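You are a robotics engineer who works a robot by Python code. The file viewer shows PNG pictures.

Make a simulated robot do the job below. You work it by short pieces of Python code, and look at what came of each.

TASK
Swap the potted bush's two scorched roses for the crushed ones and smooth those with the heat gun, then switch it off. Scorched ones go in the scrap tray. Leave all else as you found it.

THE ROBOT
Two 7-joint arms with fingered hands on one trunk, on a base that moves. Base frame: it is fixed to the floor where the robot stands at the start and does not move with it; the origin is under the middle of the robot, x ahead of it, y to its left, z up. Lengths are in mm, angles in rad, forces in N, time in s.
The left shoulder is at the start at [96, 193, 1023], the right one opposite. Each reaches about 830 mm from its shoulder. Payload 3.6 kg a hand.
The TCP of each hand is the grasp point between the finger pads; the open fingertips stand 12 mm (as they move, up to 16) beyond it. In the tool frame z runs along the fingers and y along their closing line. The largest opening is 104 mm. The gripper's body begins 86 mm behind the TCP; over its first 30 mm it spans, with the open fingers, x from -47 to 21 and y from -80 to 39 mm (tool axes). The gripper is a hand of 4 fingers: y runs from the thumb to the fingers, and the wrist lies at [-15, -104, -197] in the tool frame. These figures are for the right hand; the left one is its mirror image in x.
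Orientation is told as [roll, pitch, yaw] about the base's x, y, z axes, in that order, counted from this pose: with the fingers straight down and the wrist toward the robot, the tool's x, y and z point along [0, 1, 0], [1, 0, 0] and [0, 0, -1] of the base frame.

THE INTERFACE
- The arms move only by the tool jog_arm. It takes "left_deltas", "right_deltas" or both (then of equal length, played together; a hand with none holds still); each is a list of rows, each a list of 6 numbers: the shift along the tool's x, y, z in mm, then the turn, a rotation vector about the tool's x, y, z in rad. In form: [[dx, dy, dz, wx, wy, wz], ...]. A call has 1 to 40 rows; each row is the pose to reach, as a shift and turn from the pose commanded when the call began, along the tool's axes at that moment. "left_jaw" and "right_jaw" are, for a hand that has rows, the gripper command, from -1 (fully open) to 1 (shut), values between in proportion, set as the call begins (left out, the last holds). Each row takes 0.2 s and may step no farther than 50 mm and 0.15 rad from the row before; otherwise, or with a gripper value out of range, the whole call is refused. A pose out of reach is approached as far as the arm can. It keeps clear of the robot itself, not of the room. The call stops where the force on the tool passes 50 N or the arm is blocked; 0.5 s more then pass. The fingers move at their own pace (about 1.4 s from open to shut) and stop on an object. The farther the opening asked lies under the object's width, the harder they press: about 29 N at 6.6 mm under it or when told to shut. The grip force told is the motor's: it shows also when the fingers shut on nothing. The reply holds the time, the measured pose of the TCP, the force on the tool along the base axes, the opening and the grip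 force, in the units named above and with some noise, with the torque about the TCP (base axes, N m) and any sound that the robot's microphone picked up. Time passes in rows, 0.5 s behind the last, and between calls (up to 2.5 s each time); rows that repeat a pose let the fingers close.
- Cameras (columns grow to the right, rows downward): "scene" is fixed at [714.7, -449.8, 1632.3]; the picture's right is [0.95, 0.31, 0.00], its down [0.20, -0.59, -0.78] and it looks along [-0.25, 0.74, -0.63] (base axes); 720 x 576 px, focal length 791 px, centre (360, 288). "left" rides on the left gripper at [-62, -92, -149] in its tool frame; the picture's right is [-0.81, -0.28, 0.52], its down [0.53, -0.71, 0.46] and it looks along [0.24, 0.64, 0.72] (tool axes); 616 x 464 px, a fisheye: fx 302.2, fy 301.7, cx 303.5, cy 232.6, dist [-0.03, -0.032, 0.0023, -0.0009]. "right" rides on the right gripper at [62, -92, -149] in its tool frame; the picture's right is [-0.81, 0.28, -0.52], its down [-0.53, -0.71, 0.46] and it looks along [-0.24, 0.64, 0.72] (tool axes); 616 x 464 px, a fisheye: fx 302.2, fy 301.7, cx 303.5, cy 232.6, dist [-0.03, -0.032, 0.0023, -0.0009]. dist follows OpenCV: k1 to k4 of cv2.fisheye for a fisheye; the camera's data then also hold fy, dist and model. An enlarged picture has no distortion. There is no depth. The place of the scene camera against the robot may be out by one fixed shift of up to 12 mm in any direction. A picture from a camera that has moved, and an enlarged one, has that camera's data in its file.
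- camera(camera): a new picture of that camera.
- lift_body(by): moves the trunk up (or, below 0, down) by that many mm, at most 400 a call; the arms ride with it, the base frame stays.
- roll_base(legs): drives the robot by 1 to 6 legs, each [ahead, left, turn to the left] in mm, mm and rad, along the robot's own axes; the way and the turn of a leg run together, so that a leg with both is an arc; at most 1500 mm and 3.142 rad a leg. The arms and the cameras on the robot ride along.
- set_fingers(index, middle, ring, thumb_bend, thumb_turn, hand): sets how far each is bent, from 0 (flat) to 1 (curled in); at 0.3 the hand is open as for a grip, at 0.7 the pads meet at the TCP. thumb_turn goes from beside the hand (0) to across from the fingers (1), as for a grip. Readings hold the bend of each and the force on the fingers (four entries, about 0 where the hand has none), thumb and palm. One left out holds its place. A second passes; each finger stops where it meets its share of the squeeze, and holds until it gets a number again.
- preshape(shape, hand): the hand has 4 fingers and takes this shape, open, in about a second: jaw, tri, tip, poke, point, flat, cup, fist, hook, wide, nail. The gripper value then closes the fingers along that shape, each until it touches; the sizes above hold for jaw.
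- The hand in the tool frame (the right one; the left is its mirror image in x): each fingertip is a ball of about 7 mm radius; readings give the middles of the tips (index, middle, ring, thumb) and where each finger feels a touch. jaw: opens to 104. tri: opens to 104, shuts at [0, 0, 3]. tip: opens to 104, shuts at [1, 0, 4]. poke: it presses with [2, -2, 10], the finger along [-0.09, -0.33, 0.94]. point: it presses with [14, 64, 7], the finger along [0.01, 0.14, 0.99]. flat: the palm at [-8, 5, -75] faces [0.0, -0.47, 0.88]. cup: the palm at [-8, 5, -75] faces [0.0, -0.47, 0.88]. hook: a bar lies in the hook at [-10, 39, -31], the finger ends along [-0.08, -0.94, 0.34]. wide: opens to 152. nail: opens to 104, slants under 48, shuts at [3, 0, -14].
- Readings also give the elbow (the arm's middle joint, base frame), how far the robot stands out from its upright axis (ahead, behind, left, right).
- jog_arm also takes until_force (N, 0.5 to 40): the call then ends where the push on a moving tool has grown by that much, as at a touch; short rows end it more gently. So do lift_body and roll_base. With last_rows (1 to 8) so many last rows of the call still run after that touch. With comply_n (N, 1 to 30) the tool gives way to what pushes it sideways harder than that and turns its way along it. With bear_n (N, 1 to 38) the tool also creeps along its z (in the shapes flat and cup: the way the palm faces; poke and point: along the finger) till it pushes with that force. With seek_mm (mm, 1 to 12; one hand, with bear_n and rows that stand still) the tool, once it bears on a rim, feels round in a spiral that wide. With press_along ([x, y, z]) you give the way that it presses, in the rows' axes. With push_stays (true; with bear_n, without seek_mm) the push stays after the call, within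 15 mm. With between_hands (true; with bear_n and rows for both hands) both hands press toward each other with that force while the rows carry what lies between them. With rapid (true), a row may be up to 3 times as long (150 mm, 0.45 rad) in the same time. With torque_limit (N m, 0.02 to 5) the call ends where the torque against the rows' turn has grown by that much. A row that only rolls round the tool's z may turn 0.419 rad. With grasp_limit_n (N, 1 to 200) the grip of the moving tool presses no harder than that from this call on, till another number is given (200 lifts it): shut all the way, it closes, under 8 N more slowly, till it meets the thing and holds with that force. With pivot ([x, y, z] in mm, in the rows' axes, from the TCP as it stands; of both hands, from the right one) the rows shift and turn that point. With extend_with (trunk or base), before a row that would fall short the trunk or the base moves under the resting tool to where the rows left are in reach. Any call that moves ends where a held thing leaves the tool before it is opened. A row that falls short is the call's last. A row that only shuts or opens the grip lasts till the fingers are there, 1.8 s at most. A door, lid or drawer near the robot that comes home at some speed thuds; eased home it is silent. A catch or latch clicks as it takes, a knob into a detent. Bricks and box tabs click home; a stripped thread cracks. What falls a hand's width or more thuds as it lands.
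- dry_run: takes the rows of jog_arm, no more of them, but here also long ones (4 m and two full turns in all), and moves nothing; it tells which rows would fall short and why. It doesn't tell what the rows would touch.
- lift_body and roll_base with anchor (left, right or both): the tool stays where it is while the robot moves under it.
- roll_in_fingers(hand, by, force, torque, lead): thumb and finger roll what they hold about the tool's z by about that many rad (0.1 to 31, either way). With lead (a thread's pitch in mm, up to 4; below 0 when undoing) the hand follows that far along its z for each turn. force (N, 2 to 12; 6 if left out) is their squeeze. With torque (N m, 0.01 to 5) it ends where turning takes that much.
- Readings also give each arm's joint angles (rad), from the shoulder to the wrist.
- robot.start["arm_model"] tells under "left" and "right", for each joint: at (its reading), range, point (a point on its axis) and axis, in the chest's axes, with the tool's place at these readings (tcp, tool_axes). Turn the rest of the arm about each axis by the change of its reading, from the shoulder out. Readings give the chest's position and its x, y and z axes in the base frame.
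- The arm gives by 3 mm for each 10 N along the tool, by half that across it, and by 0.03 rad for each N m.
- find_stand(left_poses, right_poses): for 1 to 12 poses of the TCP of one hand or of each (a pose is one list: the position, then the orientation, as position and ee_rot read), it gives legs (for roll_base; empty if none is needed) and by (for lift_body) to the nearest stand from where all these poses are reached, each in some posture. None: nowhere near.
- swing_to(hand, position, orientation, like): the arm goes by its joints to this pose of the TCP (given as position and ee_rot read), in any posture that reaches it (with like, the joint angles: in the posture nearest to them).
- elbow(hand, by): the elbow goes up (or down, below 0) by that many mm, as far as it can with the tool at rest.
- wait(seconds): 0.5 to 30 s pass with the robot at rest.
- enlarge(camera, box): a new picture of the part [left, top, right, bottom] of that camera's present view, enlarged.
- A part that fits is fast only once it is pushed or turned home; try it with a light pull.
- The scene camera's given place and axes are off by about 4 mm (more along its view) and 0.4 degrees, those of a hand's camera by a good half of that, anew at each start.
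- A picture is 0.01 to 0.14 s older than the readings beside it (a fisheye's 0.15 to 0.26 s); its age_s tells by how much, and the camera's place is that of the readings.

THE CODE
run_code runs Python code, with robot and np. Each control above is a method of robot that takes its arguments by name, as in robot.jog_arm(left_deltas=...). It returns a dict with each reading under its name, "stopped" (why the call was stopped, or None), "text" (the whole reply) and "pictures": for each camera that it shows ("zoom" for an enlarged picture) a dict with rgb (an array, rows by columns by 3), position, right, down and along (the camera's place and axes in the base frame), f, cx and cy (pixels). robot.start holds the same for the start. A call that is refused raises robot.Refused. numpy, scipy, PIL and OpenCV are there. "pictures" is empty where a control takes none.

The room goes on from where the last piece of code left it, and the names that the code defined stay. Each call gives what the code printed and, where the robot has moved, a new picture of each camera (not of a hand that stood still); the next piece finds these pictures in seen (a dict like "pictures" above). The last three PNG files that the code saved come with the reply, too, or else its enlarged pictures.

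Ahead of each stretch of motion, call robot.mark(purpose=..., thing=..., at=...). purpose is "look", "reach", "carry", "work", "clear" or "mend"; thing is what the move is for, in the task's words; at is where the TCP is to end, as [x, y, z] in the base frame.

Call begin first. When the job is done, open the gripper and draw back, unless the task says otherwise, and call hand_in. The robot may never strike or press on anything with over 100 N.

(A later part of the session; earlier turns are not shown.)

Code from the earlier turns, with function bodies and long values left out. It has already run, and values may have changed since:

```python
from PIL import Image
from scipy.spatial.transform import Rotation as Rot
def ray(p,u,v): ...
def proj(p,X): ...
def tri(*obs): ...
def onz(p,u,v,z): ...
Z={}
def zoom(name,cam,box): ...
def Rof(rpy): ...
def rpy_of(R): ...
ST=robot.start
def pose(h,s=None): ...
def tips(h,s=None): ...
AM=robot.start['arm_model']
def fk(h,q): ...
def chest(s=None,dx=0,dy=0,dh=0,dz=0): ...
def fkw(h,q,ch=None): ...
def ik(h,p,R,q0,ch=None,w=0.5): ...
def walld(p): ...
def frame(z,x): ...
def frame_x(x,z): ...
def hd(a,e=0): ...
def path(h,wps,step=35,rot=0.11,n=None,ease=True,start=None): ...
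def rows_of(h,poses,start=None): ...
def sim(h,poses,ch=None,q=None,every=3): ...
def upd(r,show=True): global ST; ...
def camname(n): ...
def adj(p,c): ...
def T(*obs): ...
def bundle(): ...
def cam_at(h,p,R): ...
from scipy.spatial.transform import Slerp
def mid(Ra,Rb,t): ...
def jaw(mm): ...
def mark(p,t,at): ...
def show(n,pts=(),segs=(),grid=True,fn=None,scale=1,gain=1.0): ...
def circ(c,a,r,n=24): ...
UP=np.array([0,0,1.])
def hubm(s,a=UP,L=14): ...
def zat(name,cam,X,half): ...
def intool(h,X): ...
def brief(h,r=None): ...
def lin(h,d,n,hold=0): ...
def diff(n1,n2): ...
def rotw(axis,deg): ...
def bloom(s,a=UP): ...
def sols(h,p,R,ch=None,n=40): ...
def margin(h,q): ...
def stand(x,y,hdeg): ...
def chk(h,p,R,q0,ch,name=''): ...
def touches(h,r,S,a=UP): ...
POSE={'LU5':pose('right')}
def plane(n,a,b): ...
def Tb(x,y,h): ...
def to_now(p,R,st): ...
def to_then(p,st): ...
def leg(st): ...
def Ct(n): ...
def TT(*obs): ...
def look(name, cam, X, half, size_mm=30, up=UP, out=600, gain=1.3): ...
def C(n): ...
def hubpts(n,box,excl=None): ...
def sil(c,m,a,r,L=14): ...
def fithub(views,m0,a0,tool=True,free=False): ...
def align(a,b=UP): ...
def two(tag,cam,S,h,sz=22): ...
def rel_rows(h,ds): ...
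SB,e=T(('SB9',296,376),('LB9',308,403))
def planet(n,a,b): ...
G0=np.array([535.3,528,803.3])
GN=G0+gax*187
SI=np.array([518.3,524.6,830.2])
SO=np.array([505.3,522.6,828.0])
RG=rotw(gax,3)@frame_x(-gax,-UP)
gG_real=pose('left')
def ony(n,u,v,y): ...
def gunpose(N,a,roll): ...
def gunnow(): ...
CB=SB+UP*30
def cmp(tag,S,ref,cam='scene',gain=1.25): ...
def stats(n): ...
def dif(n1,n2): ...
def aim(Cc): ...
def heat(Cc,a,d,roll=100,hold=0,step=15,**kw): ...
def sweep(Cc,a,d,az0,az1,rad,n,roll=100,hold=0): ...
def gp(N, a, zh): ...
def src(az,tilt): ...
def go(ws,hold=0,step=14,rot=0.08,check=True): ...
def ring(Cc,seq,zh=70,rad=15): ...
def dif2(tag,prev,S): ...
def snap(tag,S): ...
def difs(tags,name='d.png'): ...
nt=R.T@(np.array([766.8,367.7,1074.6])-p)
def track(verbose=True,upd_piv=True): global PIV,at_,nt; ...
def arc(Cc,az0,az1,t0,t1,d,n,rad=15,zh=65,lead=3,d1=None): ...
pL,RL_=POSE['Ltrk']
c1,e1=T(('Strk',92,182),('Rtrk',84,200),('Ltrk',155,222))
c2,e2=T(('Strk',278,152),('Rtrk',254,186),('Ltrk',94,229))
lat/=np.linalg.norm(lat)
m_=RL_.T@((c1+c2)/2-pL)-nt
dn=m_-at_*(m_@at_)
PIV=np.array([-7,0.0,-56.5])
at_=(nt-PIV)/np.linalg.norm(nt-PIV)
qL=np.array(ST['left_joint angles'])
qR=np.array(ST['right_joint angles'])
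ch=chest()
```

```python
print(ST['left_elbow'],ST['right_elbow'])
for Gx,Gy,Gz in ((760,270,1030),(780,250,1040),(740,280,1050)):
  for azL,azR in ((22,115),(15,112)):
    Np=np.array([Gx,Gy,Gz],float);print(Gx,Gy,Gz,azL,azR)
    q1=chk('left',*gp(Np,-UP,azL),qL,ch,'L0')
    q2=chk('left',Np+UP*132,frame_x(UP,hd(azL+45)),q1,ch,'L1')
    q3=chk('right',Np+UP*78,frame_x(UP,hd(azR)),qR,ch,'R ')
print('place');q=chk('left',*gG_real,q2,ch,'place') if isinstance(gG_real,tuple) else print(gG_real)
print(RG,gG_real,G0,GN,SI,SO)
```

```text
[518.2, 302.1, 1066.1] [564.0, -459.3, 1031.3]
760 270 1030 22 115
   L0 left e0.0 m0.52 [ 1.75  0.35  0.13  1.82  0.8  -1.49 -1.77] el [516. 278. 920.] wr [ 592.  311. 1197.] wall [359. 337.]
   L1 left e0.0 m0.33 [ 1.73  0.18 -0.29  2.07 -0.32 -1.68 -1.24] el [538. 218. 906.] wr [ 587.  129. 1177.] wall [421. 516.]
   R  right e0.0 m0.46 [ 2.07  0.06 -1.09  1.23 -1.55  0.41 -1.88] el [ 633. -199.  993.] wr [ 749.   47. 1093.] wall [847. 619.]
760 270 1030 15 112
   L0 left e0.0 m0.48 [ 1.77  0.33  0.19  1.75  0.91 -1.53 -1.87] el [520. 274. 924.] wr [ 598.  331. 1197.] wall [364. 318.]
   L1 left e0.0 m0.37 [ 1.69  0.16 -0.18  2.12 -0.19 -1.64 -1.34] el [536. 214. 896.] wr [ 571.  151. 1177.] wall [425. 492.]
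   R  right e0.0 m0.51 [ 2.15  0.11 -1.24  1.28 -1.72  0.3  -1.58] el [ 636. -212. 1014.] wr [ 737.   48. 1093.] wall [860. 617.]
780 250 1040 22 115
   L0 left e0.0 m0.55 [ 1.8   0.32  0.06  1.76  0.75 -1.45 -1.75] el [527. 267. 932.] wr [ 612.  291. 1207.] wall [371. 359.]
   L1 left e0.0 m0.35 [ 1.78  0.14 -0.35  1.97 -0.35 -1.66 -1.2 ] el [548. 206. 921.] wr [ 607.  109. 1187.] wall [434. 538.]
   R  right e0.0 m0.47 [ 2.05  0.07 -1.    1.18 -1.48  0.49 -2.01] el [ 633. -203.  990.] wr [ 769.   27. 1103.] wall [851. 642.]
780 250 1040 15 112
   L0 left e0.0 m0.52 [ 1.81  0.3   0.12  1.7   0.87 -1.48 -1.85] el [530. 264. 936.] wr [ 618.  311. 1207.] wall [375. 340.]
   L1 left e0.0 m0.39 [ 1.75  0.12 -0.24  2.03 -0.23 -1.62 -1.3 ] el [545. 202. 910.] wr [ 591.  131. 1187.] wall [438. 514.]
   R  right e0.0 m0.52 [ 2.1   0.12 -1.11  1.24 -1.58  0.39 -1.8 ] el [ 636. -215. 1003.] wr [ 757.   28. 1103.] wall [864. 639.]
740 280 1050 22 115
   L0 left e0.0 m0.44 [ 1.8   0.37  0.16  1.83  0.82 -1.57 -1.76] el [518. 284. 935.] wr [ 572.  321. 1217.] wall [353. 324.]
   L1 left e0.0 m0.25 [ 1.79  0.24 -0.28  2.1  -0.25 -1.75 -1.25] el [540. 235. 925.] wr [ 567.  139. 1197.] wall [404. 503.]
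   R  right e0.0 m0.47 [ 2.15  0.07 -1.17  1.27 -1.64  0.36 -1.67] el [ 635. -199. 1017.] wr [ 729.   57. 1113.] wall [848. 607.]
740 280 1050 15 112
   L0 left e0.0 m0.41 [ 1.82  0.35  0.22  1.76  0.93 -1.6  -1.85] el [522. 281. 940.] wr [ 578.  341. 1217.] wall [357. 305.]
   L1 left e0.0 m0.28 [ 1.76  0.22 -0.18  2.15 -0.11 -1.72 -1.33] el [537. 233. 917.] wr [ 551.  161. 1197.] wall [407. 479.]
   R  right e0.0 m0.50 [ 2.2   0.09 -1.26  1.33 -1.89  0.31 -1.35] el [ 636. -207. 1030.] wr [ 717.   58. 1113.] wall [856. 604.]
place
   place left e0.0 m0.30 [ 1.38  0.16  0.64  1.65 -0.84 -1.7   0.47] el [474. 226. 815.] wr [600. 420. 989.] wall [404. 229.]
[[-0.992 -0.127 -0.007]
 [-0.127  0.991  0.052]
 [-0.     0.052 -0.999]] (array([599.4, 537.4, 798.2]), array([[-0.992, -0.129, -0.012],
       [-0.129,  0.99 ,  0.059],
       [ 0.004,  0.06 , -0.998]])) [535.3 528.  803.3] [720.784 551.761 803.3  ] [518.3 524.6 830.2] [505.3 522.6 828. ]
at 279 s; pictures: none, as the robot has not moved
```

```python
mark('clear','heat gun',pose('left')[0]-hd(9.5)*58);r=upd(robot.roll_base(legs=[leg((141,-90.5,9.35))]),False);brief('left',r);print(r['robot x, y, heading'])
NH=np.array([700,262,1030.]);azL,azR=20,114
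wL=gp(NH,-UP,azL);RR=frame_x(UP,hd(azR));wR=(NH+UP*80-hd(azR)*62,RR)
n=16
PL=path('left',[wL],n=n);PR=path('right',[(wR[0]-hd(azR)*70-UP*25,RR),wR],n=n)
sim('left',PL,every=5);sim('right',PR,every=5)
rl,rr=rows_of('left',PL),rows_of('right',PR)
d=robot.dry_run(left_deltas=rl,right_deltas=rr);print(d['text'])
for rows in (rl,rr):
    D=np.diff(np.r_[[np.zeros(6)],rows],axis=0);print(np.linalg.norm(D[:,:3],axis=1).max(),np.linalg.norm(D[:,3:],axis=1).max())
```

```text
left t 280.9 pos [789.7, 531.1, 1224.1] F [0.6, -0.1, -3.8] meanF None M [0.2, -0.13, 0.02] open 0.0 42.1 ff [19.9, 9.6, 14.0, 0.1, 41.3, 0.2] 
  tips [[-5.6, -0.1, -4.9], [9.0, -19.3, -27.0], [24.6, -19.2, -23.5], [-4.1, -9.6, 1.4]] touch [[-10.5, 23.5, -56.3], [9.7, 19.7, -47.3], [27.3, 18.1, -49.6], [-4.9, -24.5, -58.1]] stopped None
[142.5, -87.2, 0.157]
0 e0.0 [ 2.22  0.43  0.07  1.    0.17 -1.2  -1.6 ] elb [ 465.  291. 1054.] wr [ 606.  404. 1280.] wall [339. 246.]
5 e0.0 [ 2.01  0.4   0.14  1.38  0.38 -1.37 -1.68] elb [469. 286. 994.] wr [ 572.  370. 1251.] wall [345. 275.]
10 e0.0 [ 1.84  0.35  0.19  1.68  0.63 -1.5  -1.77] elb [468. 271. 944.] wr [ 543.  333. 1217.] wall [360. 308.]
15 e0.0 [ 1.76  0.3   0.2   1.81  0.79 -1.55 -1.83] elb [468. 256. 920.] wr [ 533.  309. 1197.] wall [374. 331.]
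0 e0.0 [ 2.22  0.94 -1.42  2.03 -1.95  0.71 -1.45] elb [ 510. -462. 1029.] wr [ 625. -200. 1072.] wall [1091.  847.]
5 e0.0 [ 2.17  0.73 -1.32  1.72 -1.58  0.53 -1.76] elb [ 545. -409. 1020.] wr [ 689. -166. 1083.] wall [1043.  822.]
10 e0.0 [ 1.99  0.37 -1.05  1.36 -1.22  0.5  -2.19] elb [ 574. -306.  973.] wr [ 736.  -88. 1072.] wall [945. 751.]
15 e0.0 [ 2.11  0.23 -1.17  1.31 -1.32  0.38 -2.  ] elb [ 580. -259. 1004.] wr [ 710.  -17. 1095.] wall [900. 678.]
every row is in reach
left fingertips at the last pose, as now bent (base frame): [[748.0, 280.0, 1164.0], [721.0, 289.0, 1180.0], [725.0, 288.0, 1196.0], [751.0, 290.0, 1166.0]]
right fingertips at the last pose, as now bent (base frame): [[754.0, 223.0, 1120.0], [754.0, 223.0, 1102.0], [741.0, 152.0, 1086.0], [691.0, 194.0, 1111.0]]
20.926728371889375 0.06530202166374714
22.798456531128007 0.07827701019947327
at 281 s; pictures: scene, right, left
```

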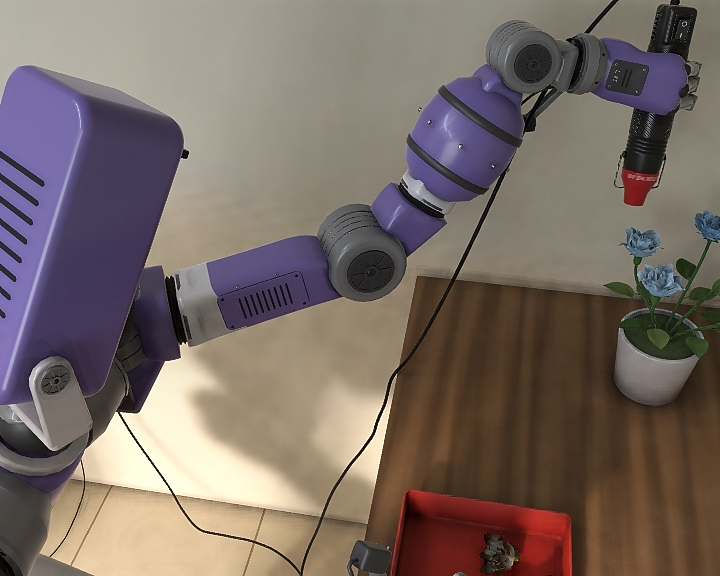

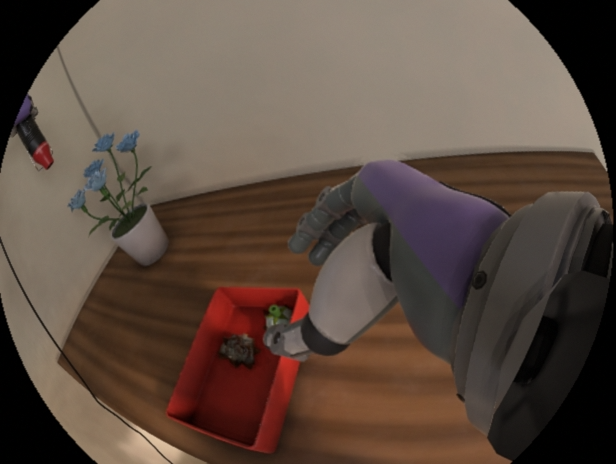

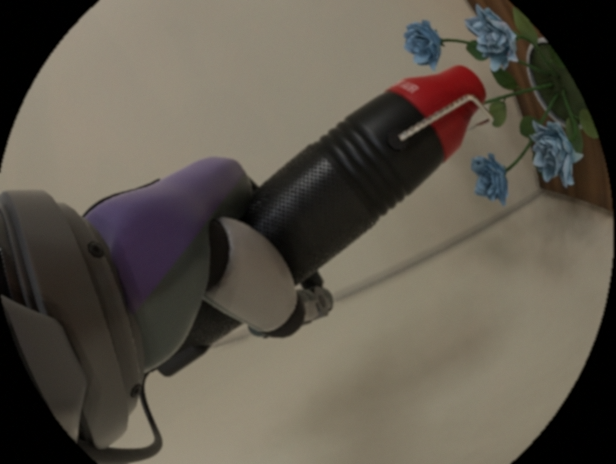

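```python
mark('mend','heat gun',wL[0]);r=upd(robot.jog_arm(left_deltas=rl,right_deltas=rr,right_jaw=jaw(76)),False);brief('left',r);brief('right',r);print(r['left_elbow'],r['right_elbow'])
track();N,a=gunnow();print(N,a)
X=N+UP*110
look('Sk','scene',X,140,size_mm=170,out=800);look('Rk','right',X,220,size_mm=150,out=800)
Image.fromarray(np.clip(np.hstack([Z['Sk']['rgb'],Z['Rk']['rgb']])*1.5,0,255).astype(np.uint8)).save('k.png')
```

```text
left t 284.9 pos [752.7, 280.6, 1167.2] F [0.7, -0.1, -2.7] meanF None M [0.04, -0.24, 0.0] open 0.0 41.8 ff [19.6, 9.4, 13.6, 0.0, 40.6, 0.2] 
  tips [[-5.6, -0.1, -4.9], [9.0, -19.3, -27.0], [24.6, -19.2, -23.5], [-4.1, -9.6, 1.4]] touch [[-10.2, 23.2, -56.3], [10.2, 20.3, -46.7], [26.4, 17.4, -48.6], [-5.0, -23.3, -57.8]] stopped None
right t 284.9 pos [725.3, 206.3, 1110.0] F [-0.7, -0.3, -0.4] meanF None M [0.01, -0.01, -0.01] open 74.5 0.1 ff [0.0, 0.1, 0.1, 0.0, 0.0, 0.0] 
  tips [[9.0, 44.6, 3.7], [-8.8, 45.3, 3.8], [-25.4, -6.9, -56.6], [0.4, -45.3, 2.9]] touch None stopped None
[467.8, 251.6, 917.3] [580.0, -260.4, 1008.8]
track [('Ltrk', 178, 229, 23.7), ('Strk', 206, 219, 16.2), ('Rtrk', 139, 229, 2.0)] None None nt [-138.363   15.376  -55.561] at [-0.993  0.116  0.007]
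[ 699.374  261.921 1028.365] [ 0.001 -0.001 -1.   ]
at 285 s; pictures: scene, right, left, trk.png, k.png
```

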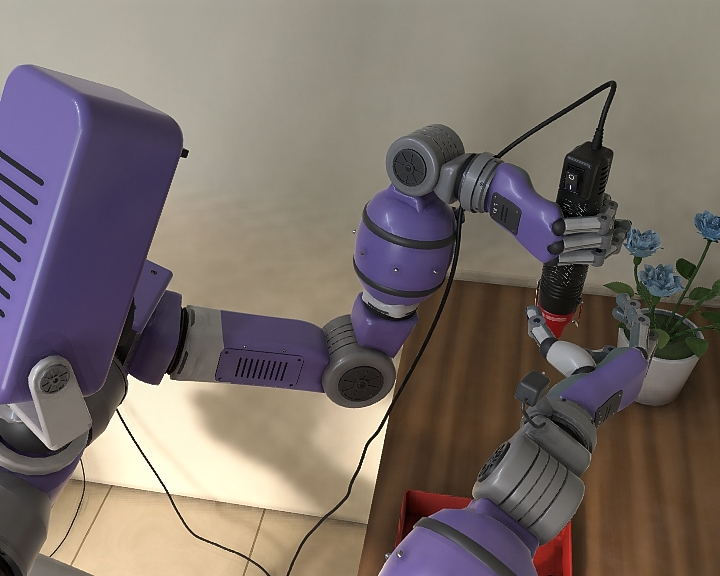

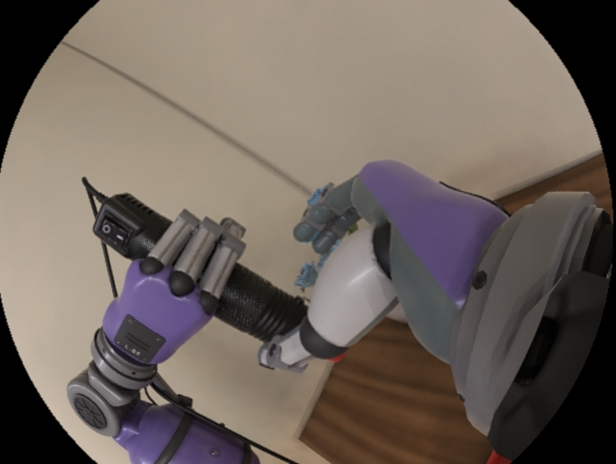

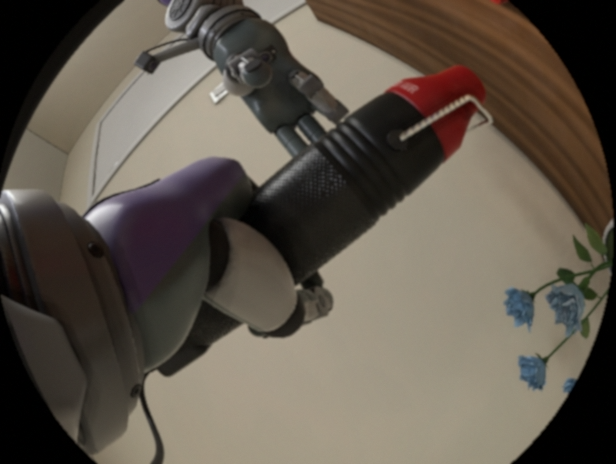

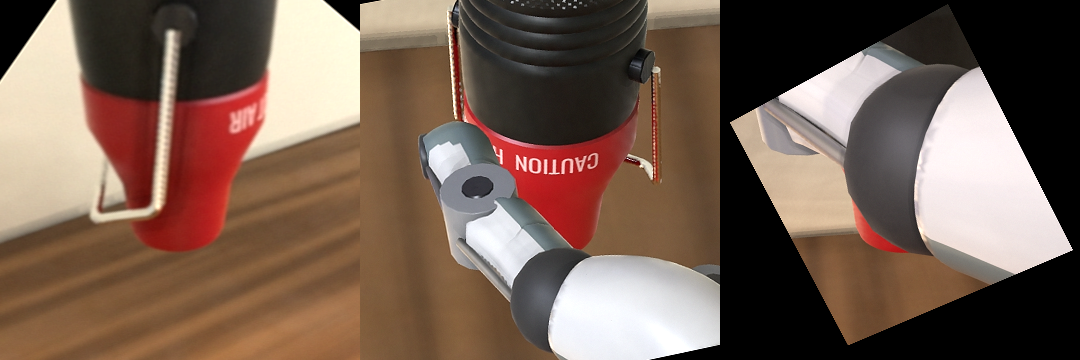

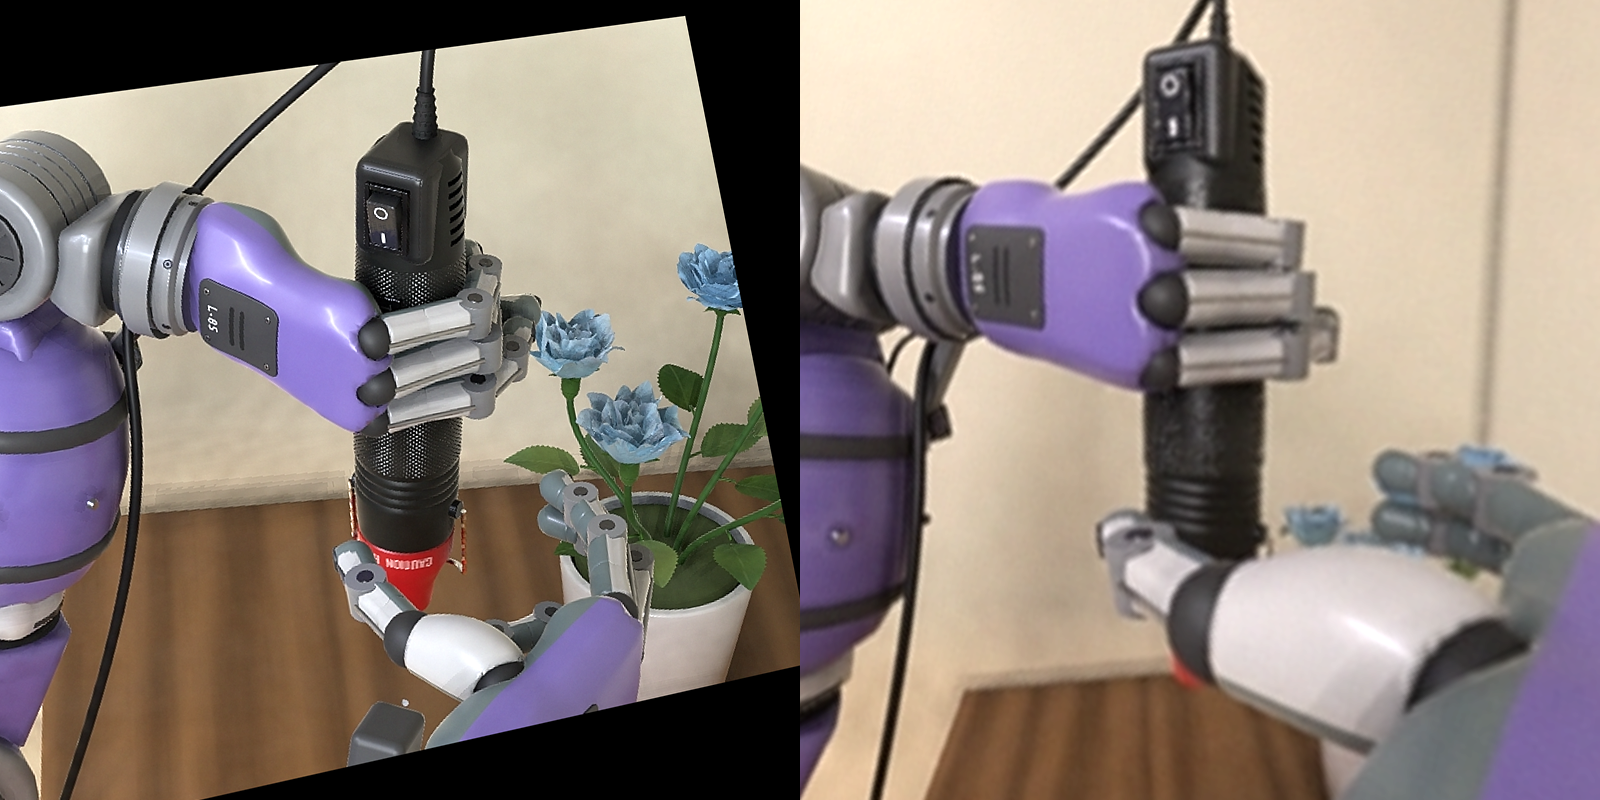

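```python
AX=np.array([701.4,263.2,0.]);gR=(AX+UP*1111,RR)
P=path('right',[gR],n=6);rows=rows_of('right',P);d=robot.dry_run(right_deltas=rows);print(d['text'])
assert 'every row is in reach' in d['text']
mark('mend','heat gun',gR[0]);r=upd(robot.jog_arm(right_deltas=rows),False);brief('right',r)
if r['stopped'] is None and max(r['right_finger forces'])<1.5:
    r=upd(robot.jog_arm(right_deltas=[[0]*6],right_jaw=1,grasp_limit_n=200),False);brief('right',r);brief('left',r)
look('Sk','scene',X,140,size_mm=170,out=800);look('Rk','right',X,220,size_mm=150,out=800)
Image.fromarray(np.clip(np.hstack([Z['Sk']['rgb'],Z['Rk']['rgb']])*1.5,0,255).astype(np.uint8)).save('k.png')
```

```text
every row is in reach
right fingertips at the last pose, as now bent (base frame): [[740.0, 285.0, 1121.0], [740.0, 285.0, 1103.0], [717.0, 209.0, 1087.0], [658.0, 247.0, 1111.0]]
right t 286.8 pos [700.6, 264.0, 1112.2] F [-0.7, -0.3, 0.6] meanF None M [-0.01, 0.0, 0.01] open 74.5 0.0 ff [0.0, 0.0, 0.0, 0.0, 0.1, 0.1] 
  tips [[9.0, 44.6, 3.7], [-8.8, 45.3, 3.8], [-25.4, -6.9, -56.6], [0.4, -45.3, 2.9]] touch None stopped None
right t 288.6 pos [700.1, 263.7, 1111.8] F [1.0, 1.8, -0.5] meanF [0.12, 0.34, -0.01] M [0.01, -0.01, -0.01] open 41.0 28.8 ff [11.3, 10.5, 0.0, 0.1, 21.0, 0.0] 
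  tips [[9.2, 28.0, 4.2], [-9.0, 27.9, 4.1], [-25.1, -7.3, -58.0], [-0.3, -27.0, 2.6]] touch [[9.1, 23.8, 3.2], [-7.9, 23.5, 3.3], None, [-0.4, -22.2, 1.5]] stopped None
left t 288.6 pos [752.6, 279.2, 1168.2] F [0.0, -1.1, -3.4] meanF [0.55, -0.33, -3.01] M [-0.03, -0.17, 0.0] open 0.0 41.9 ff [20.6, 9.6, 13.5, 0.0, 40.4, 0.2] 
  tips [[-5.6, -0.1, -4.9], [9.0, -19.3, -27.0], [24.6, -19.2, -23.5], [-4.1, -9.6, 1.4]] touch [[-10.3, 23.9, -55.7], [9.9, 20.3, -46.7], [26.4, 18.0, -48.8], [-4.8, -22.1, -57.9]] stopped None
at 289 s; pictures: scene, right, k.png
```

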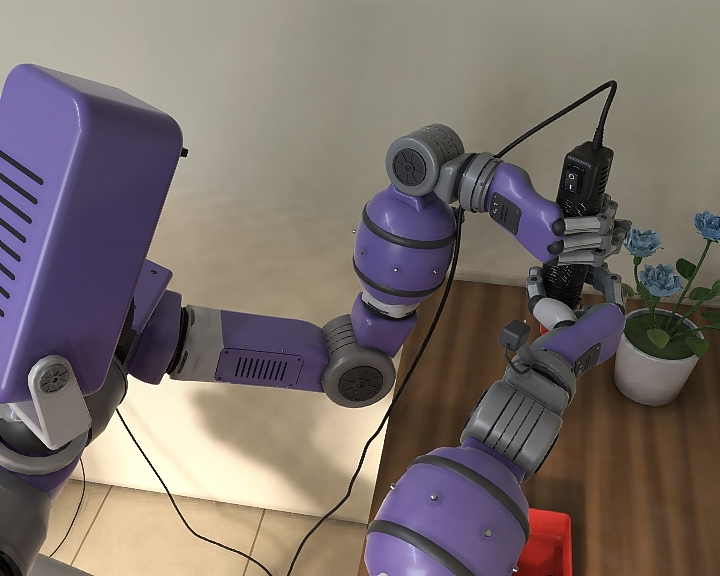

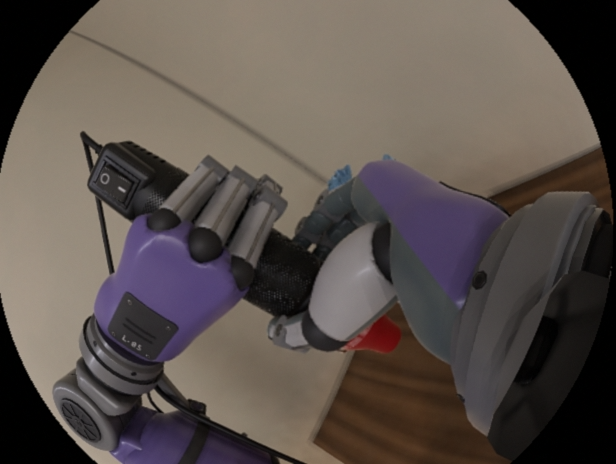

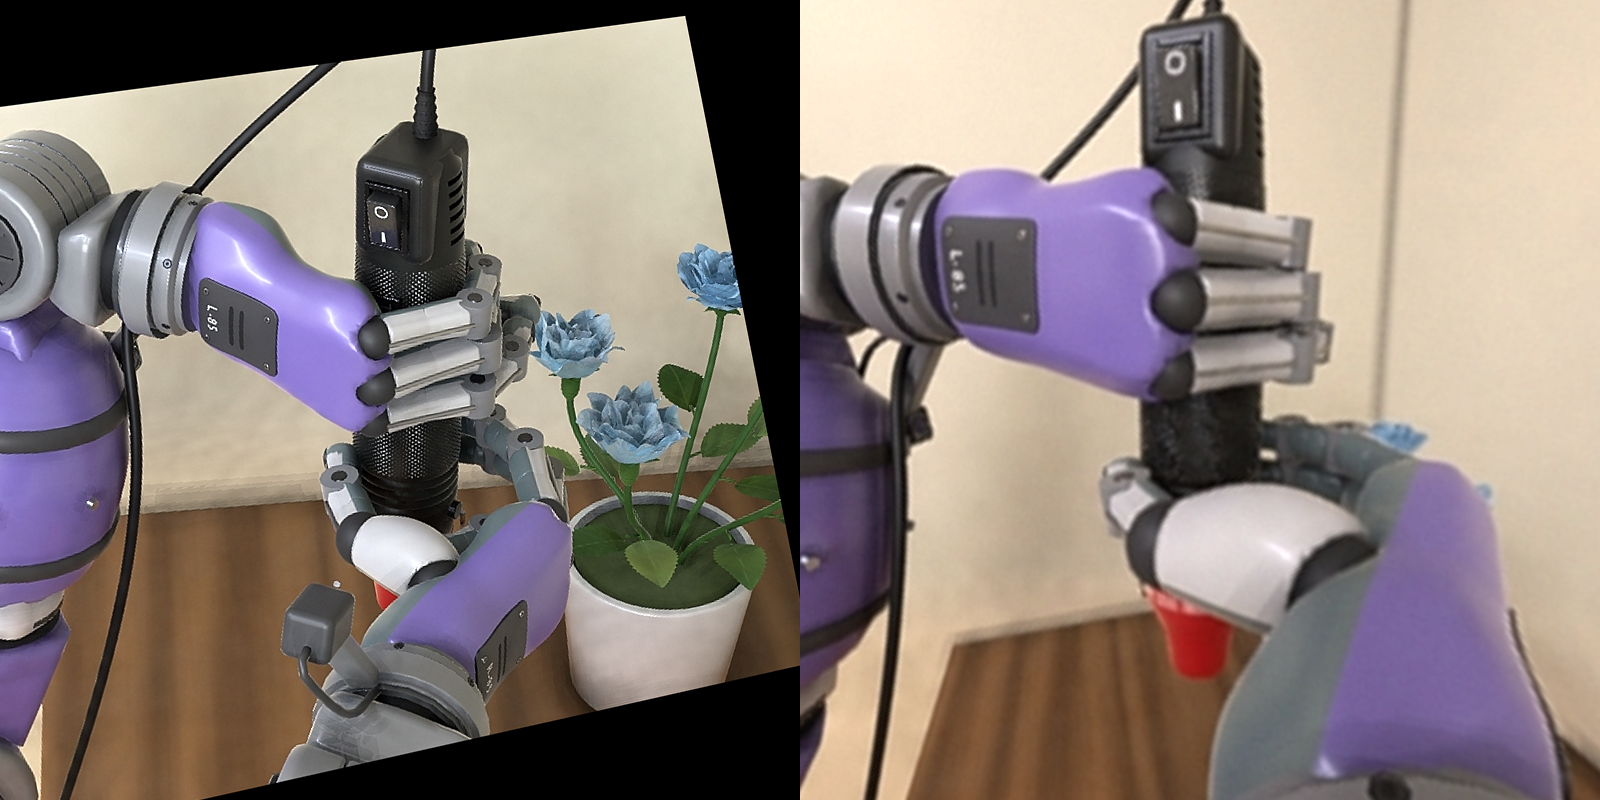

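```python
p0,R0_=pose('left');pr_,Rr_=pose('right')
c0=p0+R0_@np.array([-7,0.5,-56.3]);print('axis by left',c0,'by right',pr_+Rr_@np.array([0,0.6,-1]))
AX=np.array([700.8,263.0,0]);R1=frame_x(UP,hd(68));gL=(AX+UP*1168+hd(68)*1.0,R1)
c1=gL[0]+R1@np.array([-7,0,-1.]);sl=Slerp([0,1],Rot.from_matrix([R0_,R1]));P=[]
n=9
for i in range(1,n+1):
    s=i/n;s=s-0.4*np.sin(2*np.pi*s)/(2*np.pi);R_=sl(s).as_matrix();off=np.array([-7,0.5,-56.3])*(1-s)+np.array([-7,0,-1.])*s
    P.append((c0*(1-s)+c1*s-R_@off,R_))
rows=rows_of('left',P);d=robot.dry_run(left_deltas=rows);print(d['text'])
D=np.diff(np.r_[[np.zeros(6)],rows],axis=0);print(np.linalg.norm(D[:,:3],axis=1).max(),np.linalg.norm(D[:,3:],axis=1).max())
assert 'every row is in reach' in d['text'] and np.linalg.norm(D[:,3:],axis=1).max()<0.15
mark('mend','heat gun',gL[0]);r=upd(robot.jog_arm(left_deltas=[[0]*6],left_jaw=jaw(72)),False);brief('left',r);brief('right',r)
if max(r['left_finger forces'])<2 and r['right_finger forces'][4]>12:
    r=upd(robot.jog_arm(left_deltas=rows_of('left',P)),False);brief('left',r);brief('right',r)
look('Sk','scene',X,140,size_mm=170,out=800);look('Rk','right',X,220,size_mm=150,out=800)
Image.fromarray(np.clip(np.hstack([Z['Sk']['rgb'],Z['Rk']['rgb']])*1.5,0,255).astype(np.uint8)).save('k.png')
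```

```text
axis by left [ 699.54   260.236 1161.569] by right [ 701.054  263.029 1111.8  ]
every row is in reach
left fingertips at the last pose, as now bent (base frame): [[700.0, 261.0, 1163.0], [674.0, 248.0, 1177.0], [675.0, 251.0, 1193.0], [693.0, 270.0, 1164.0]]
8.989708052837393 0.1308290861185114
left t 290.4 pos [752.7, 279.2, 1168.0] F [-0.6, -1.1, -0.4] meanF [-0.19, -1.07, -1.33] M [0.02, -0.03, -0.03] open 71.7 0.1 ff [0.1, 0.0, 0.1, 0.0, 0.0, 1.3] 
  tips [[-5.5, 43.8, 3.8], [10.8, 42.2, 4.0], [27.1, 42.9, 0.3], [-0.5, -43.7, 1.9]] touch None stopped None
right t 290.4 pos [701.3, 263.0, 1110.4] F [1.0, 0.9, 0.0] meanF [1.04, 0.88, 0.22] M [-0.07, 0.05, 0.0] open 36.0 28.8 ff [14.4, 15.0, 0.1, 0.1, 27.9, 0.0] 
  tips [[9.0, 26.5, 4.1], [-8.9, 27.1, 4.2], [-24.4, -5.4, -65.0], [-0.3, -27.0, 2.6]] touch [[9.4, 23.6, 2.9], [-8.9, 22.9, 3.8], None, [-0.1, -23.5, 1.5]] stopped None
left t 292.7 pos [702.4, 266.9, 1169.5] F [2.2, 2.6, 1.9] meanF None M [-0.12, 0.23, -0.07] open 71.5 0.0 ff [0.0, 0.0, 0.0, 0.0, 0.0, 0.1] 
  tips [[-5.5, 43.8, 3.8], [10.8, 42.2, 4.0], [27.1, 42.9, 0.3], [-0.5, -43.7, 1.9]] touch None stopped None
right t 292.7 pos [700.7, 263.8, 1110.0] F [-2.1, -1.2, 0.6] meanF None M [0.24, -0.35, 0.07] open 33.5 29.1 ff [12.4, 14.8, 0.0, 0.0, 29.2, 0.1] 
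  tips [[8.4, 24.7, 3.8], [-7.5, 28.0, 4.3], [-24.7, -3.7, -65.6], [-4.7, -28.2, 2.6]] touch [[8.7, 21.1, 2.7], [-8.9, 23.7, 3.0], None, [-3.1, -22.9, 1.9]] stopped None
at 294 s; pictures: scene, right, left, k.png
```

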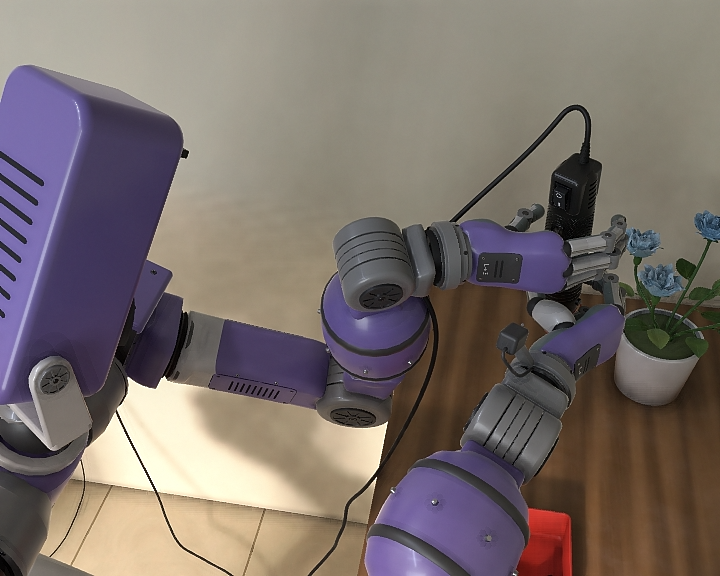

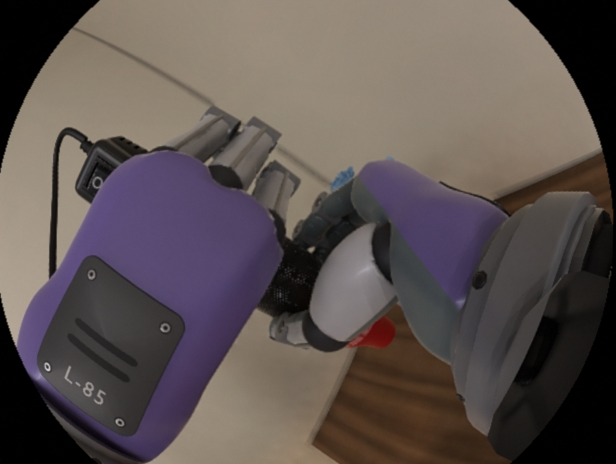

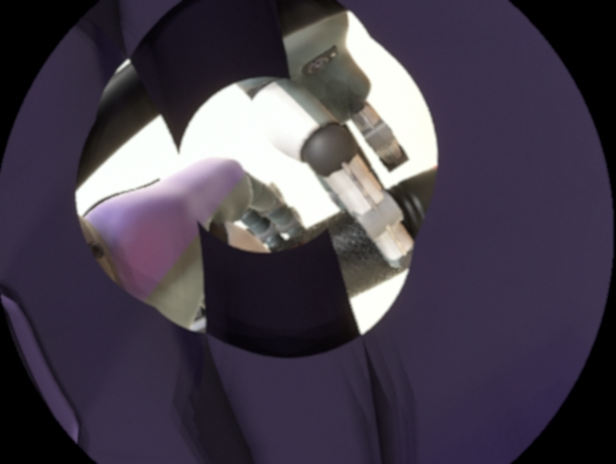

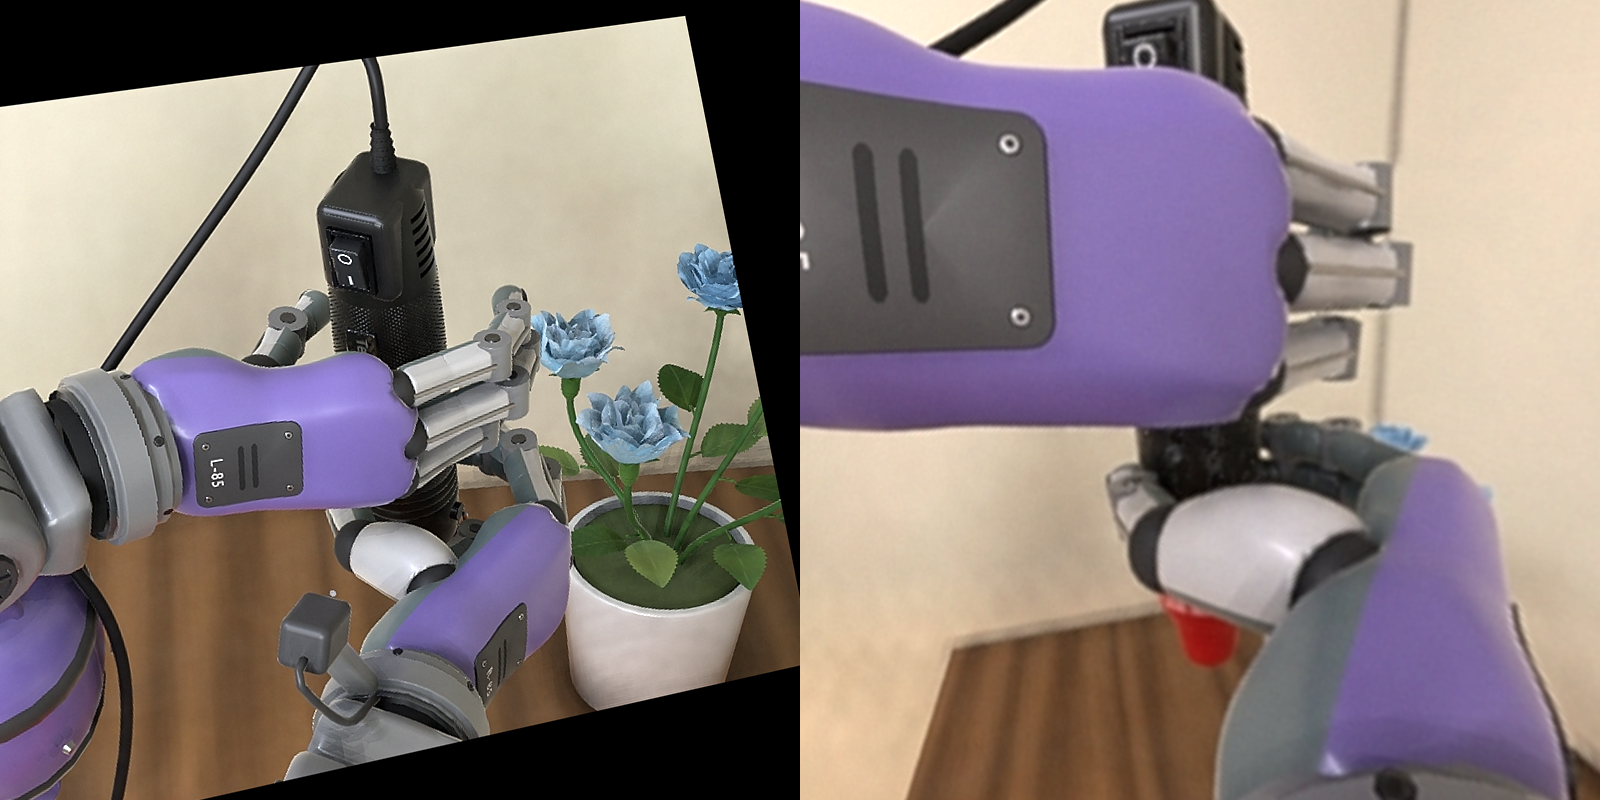

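```python
O0,e0=T(('Sk',381,212),('Rk',376,63));O1,e1=T(('Sk',345,259),('Rk',346,57));print(O0,e0,O1,e1,O1-O0)
pr_,Rr_=pose('right');p0,R0_=pose('left');piv=pr_+Rr_@np.array([0,0,-0.5]);print('piv',piv)
v0=O0-np.array([701,263,1111.8]);v1=O1-piv;print(v0,v1,np.linalg.norm(v0),np.linalg.norm(v1))
Rt=align(v0/np.linalg.norm(v0),v1/np.linalg.norm(v1));up1=Rt@UP;print('axis up',up1,np.degrees(np.arccos(up1[2])))
for h in (50,58,68,85):
    print(h,np.round(R0_.T@(piv+up1*h-p0),1))
print(ST['left_joint angles'],ST['left_elbow'],AM['left']['range'])
look('Sw','scene',p0+R0_@np.array([-20,-95,-170.]),90,size_mm=110,out=700);Image.fromarray(np.clip(Z['Sw']['rgb']*1.5,0,255).astype(np.uint8)).save('w.png')
```

```text
[ 690.777  240.458 1242.131] [1.5, 1.5] [ 679.331  219.242 1233.343] [0.4, 0.4] [-11.446 -21.215  -8.789]
piv [ 700.904  263.343 1110.   ]
[-10.223 -22.542 130.331] [-21.572 -44.101 123.342] 132.6608422014001 132.75390123136384
axis up [-0.088 -0.168  0.982] 10.959209577936159
50 [-10.4  -0.9 -13.3]
58 [ -2.5  -1.1 -14.8]
68 [  7.3  -1.3 -16.7]
85 [ 24.   -1.7 -19.9]
[1.759, 0.22, -0.311, 2.053, -0.304, -1.695, -1.216] [479.9, 221.2, 915.4] [[-1.15192, 2.96706], [-0.40143, 2.56563], [-2.56563, 2.56563], [0.03491, 2.51327], [-2.86234, 2.86234], [-2.00713, 2.00713], [-3.00197, 3.00197]]
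at 294 s; pictures: w.png
```

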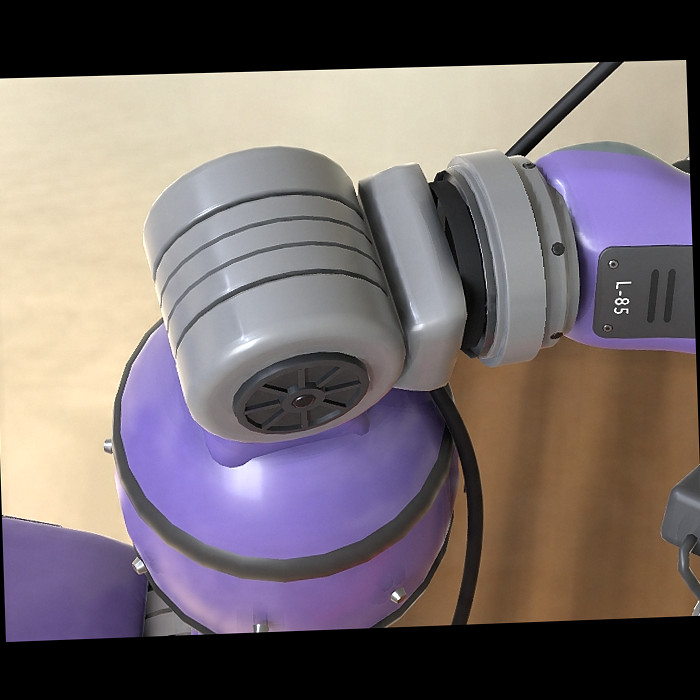

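```python
Rn=R0_@Rot.from_euler('y',np.radians(6)).as_matrix();print('wrist rise',(Rn-R0_)@np.array([15,-104,-197.]), 'axis in tool',Rn.T@up1)
if ((Rn-R0_)@np.array([15,-104,-197.]))[2]<0: Rn=R0_@Rot.from_euler('y',np.radians(-6)).as_matrix()
print('axis in tool',Rn.T@up1)
cG=piv+up1*64;gL=(cG-Rn@np.array([4,0,1.5]),Rn);print(gL[0],gL[0]-p0)
P=path('left',[gL],n=4);rows=rows_of('left',P);d=robot.dry_run(left_deltas=rows);print(d['text'])
assert 'every row is in reach' in d['text']
mark('mend','heat gun',gL[0]);r=upd(robot.jog_arm(left_deltas=rows),False);brief('left',r);brief('right',r)
look('Sk','scene',X,140,size_mm=170,out=800);look('Rk','right',X,220,size_mm=150,out=800)
Image.fromarray(np.clip(np.hstack([Z['Sk']['rgb'],Z['Rk']['rgb']])*1.5,0,255).astype(np.uint8)).save('k.png')
```

```text
wrist rise [ -0.232  -0.406 -20.675] axis in tool [ 0.996 -0.021 -0.084]
axis in tool [ 0.957 -0.021 -0.29 ]
[ 694.53   250.805 1169.01 ] [ -7.87  -16.095  -0.49 ]
every row is in reach
left fingertips at the last pose, as now bent (base frame): [[735.0, 237.0, 1162.0], [734.0, 239.0, 1178.0], [734.0, 236.0, 1195.0], [654.0, 269.0, 1167.0]]
left t 295.6 pos [693.4, 250.1, 1167.7] F [4.5, 2.6, 2.9] meanF None M [-0.27, 0.37, 0.08] open 71.5 0.0 ff [0.0, 0.0, 0.0, 0.1, 0.0, 0.1] 
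  tips [[-5.5, 43.8, 3.8], [10.8, 42.2, 4.0], [27.1, 42.9, 0.3], [-0.5, -43.7, 1.9]] touch None stopped None
right t 295.6 pos [701.0, 263.8, 1110.2] F [-1.9, -1.3, 0.3] meanF None M [0.25, -0.37, -0.01] open 33.1 28.7 ff [11.7, 13.5, 0.1, 0.0, 27.1, 0.0] 
  tips [[8.4, 24.7, 3.8], [-9.3, 26.4, 4.4], [-24.7, -3.7, -65.6], [2.1, -28.2, 2.2]] touch [[9.4, 21.6, 3.4], [-9.3, 22.1, 2.9], None, [2.4, -24.2, 2.4]] stopped None
at 296 s; pictures: scene, left, k.png
```

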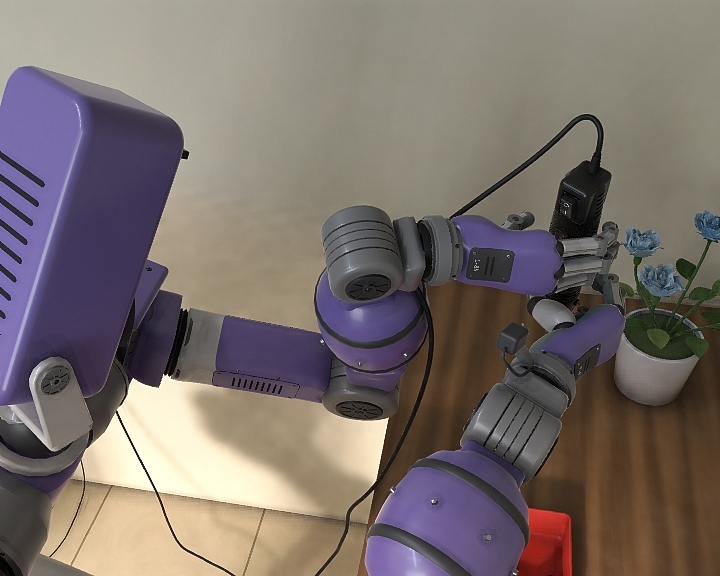

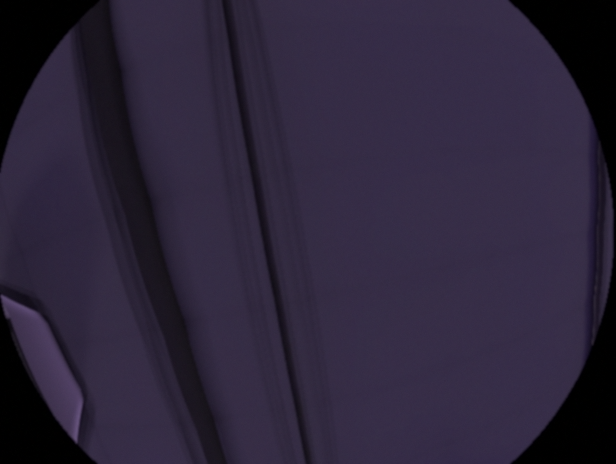

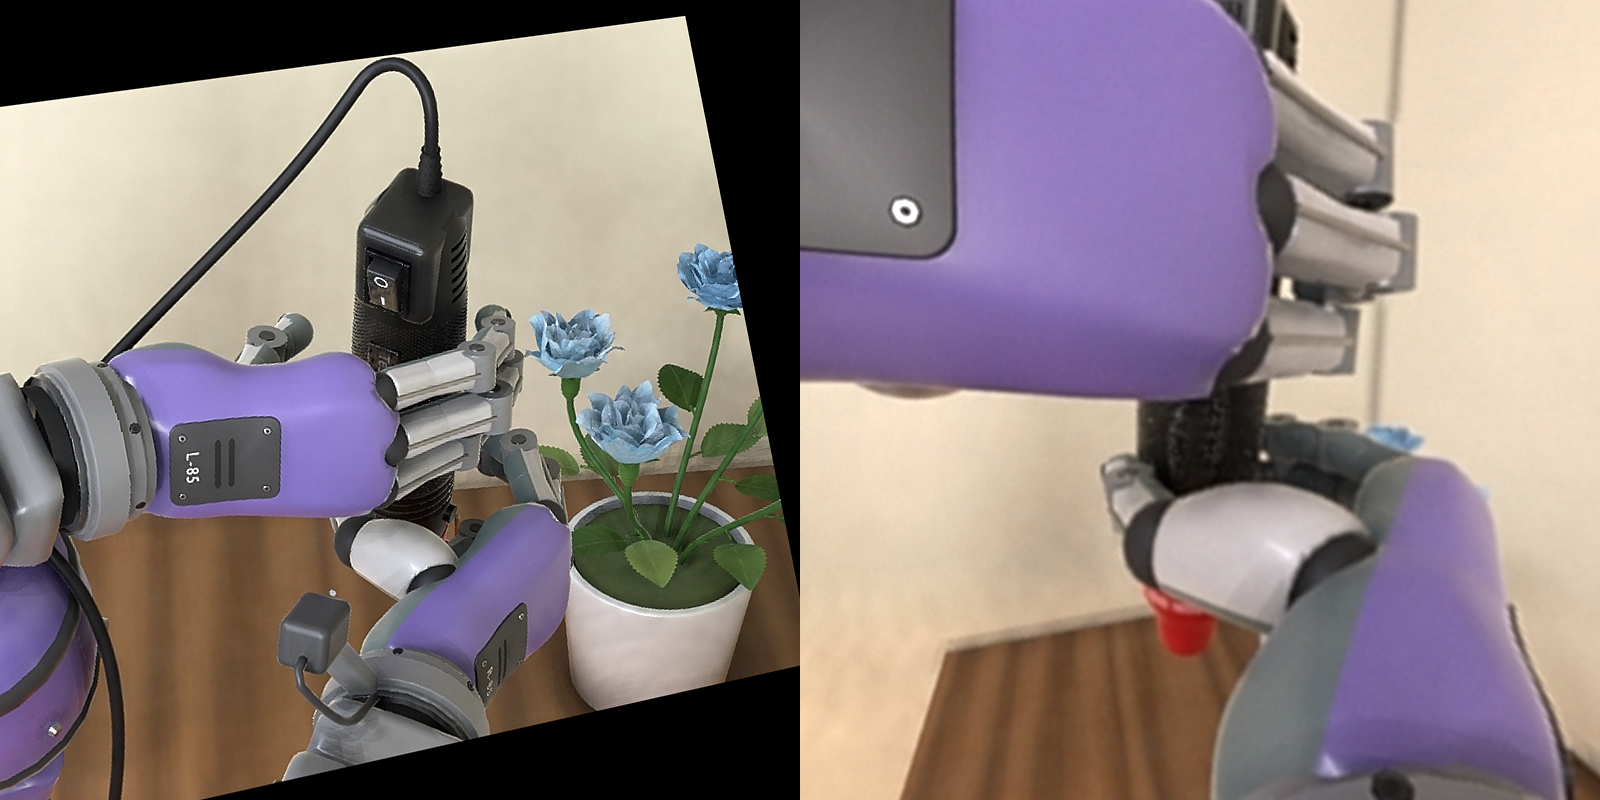

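```python
def on_sphere(n,u,v,c0,rad):
    c=Z[n];d=c['along']+c['right']*(u-c['cx'])/c['f']+c['down']*(v-c['cy'])/c['f'];d/=np.linalg.norm(d);o=c['position']-c0
    b=o@d;q=np.sqrt(b*b-(o@o-rad*rad));return c['position']+d*(-b-q),c['position']+d*(-b+q)
pr_,Rr_=pose('right');p0,R0_=pose('left');piv=pr_+Rr_@np.array([0,0,-0.5])
print(on_sphere('Sk',381,283,piv,132.7))
O2=on_sphere('Sk',381,283,piv,132.7)[0];v2=O2-piv
Rt=align(v0/np.linalg.norm(v0),v2/np.linalg.norm(v2));up2=Rt@UP;print('axis up',up2,np.degrees(np.arccos(up2[2])))
for h in (50,58,68,85): print(h,np.round(R0_.T@(piv+up2*h-p0),1))
print('nozzle px predicted',proj(Z['Rk'],piv-up2*82),'tail',proj(Z['Sk'],piv+up2*152))
look('Sk3','scene',piv+up2*90,70,size_mm=90,out=900);Image.fromarray(np.clip(Z['Sk3']['rgb']*1.7,0,255).astype(np.uint8)).save('k.png')
```

```text
(array([ 692.838,  207.211, 1230.151]), array([ 688.616,  395.371, 1114.622]))
axis up [ 0.011 -0.262  0.965] 15.194909734453509
50 [-8.9  7.7  4.2]
58 [-1.4  8.5  1.5]
68 [ 8.   9.6 -1.9]
85 [23.8 11.5 -7.7]
nozzle px predicted [394.714 622.309] tail [408.007 199.674]
at 296 s; pictures: k.png
```

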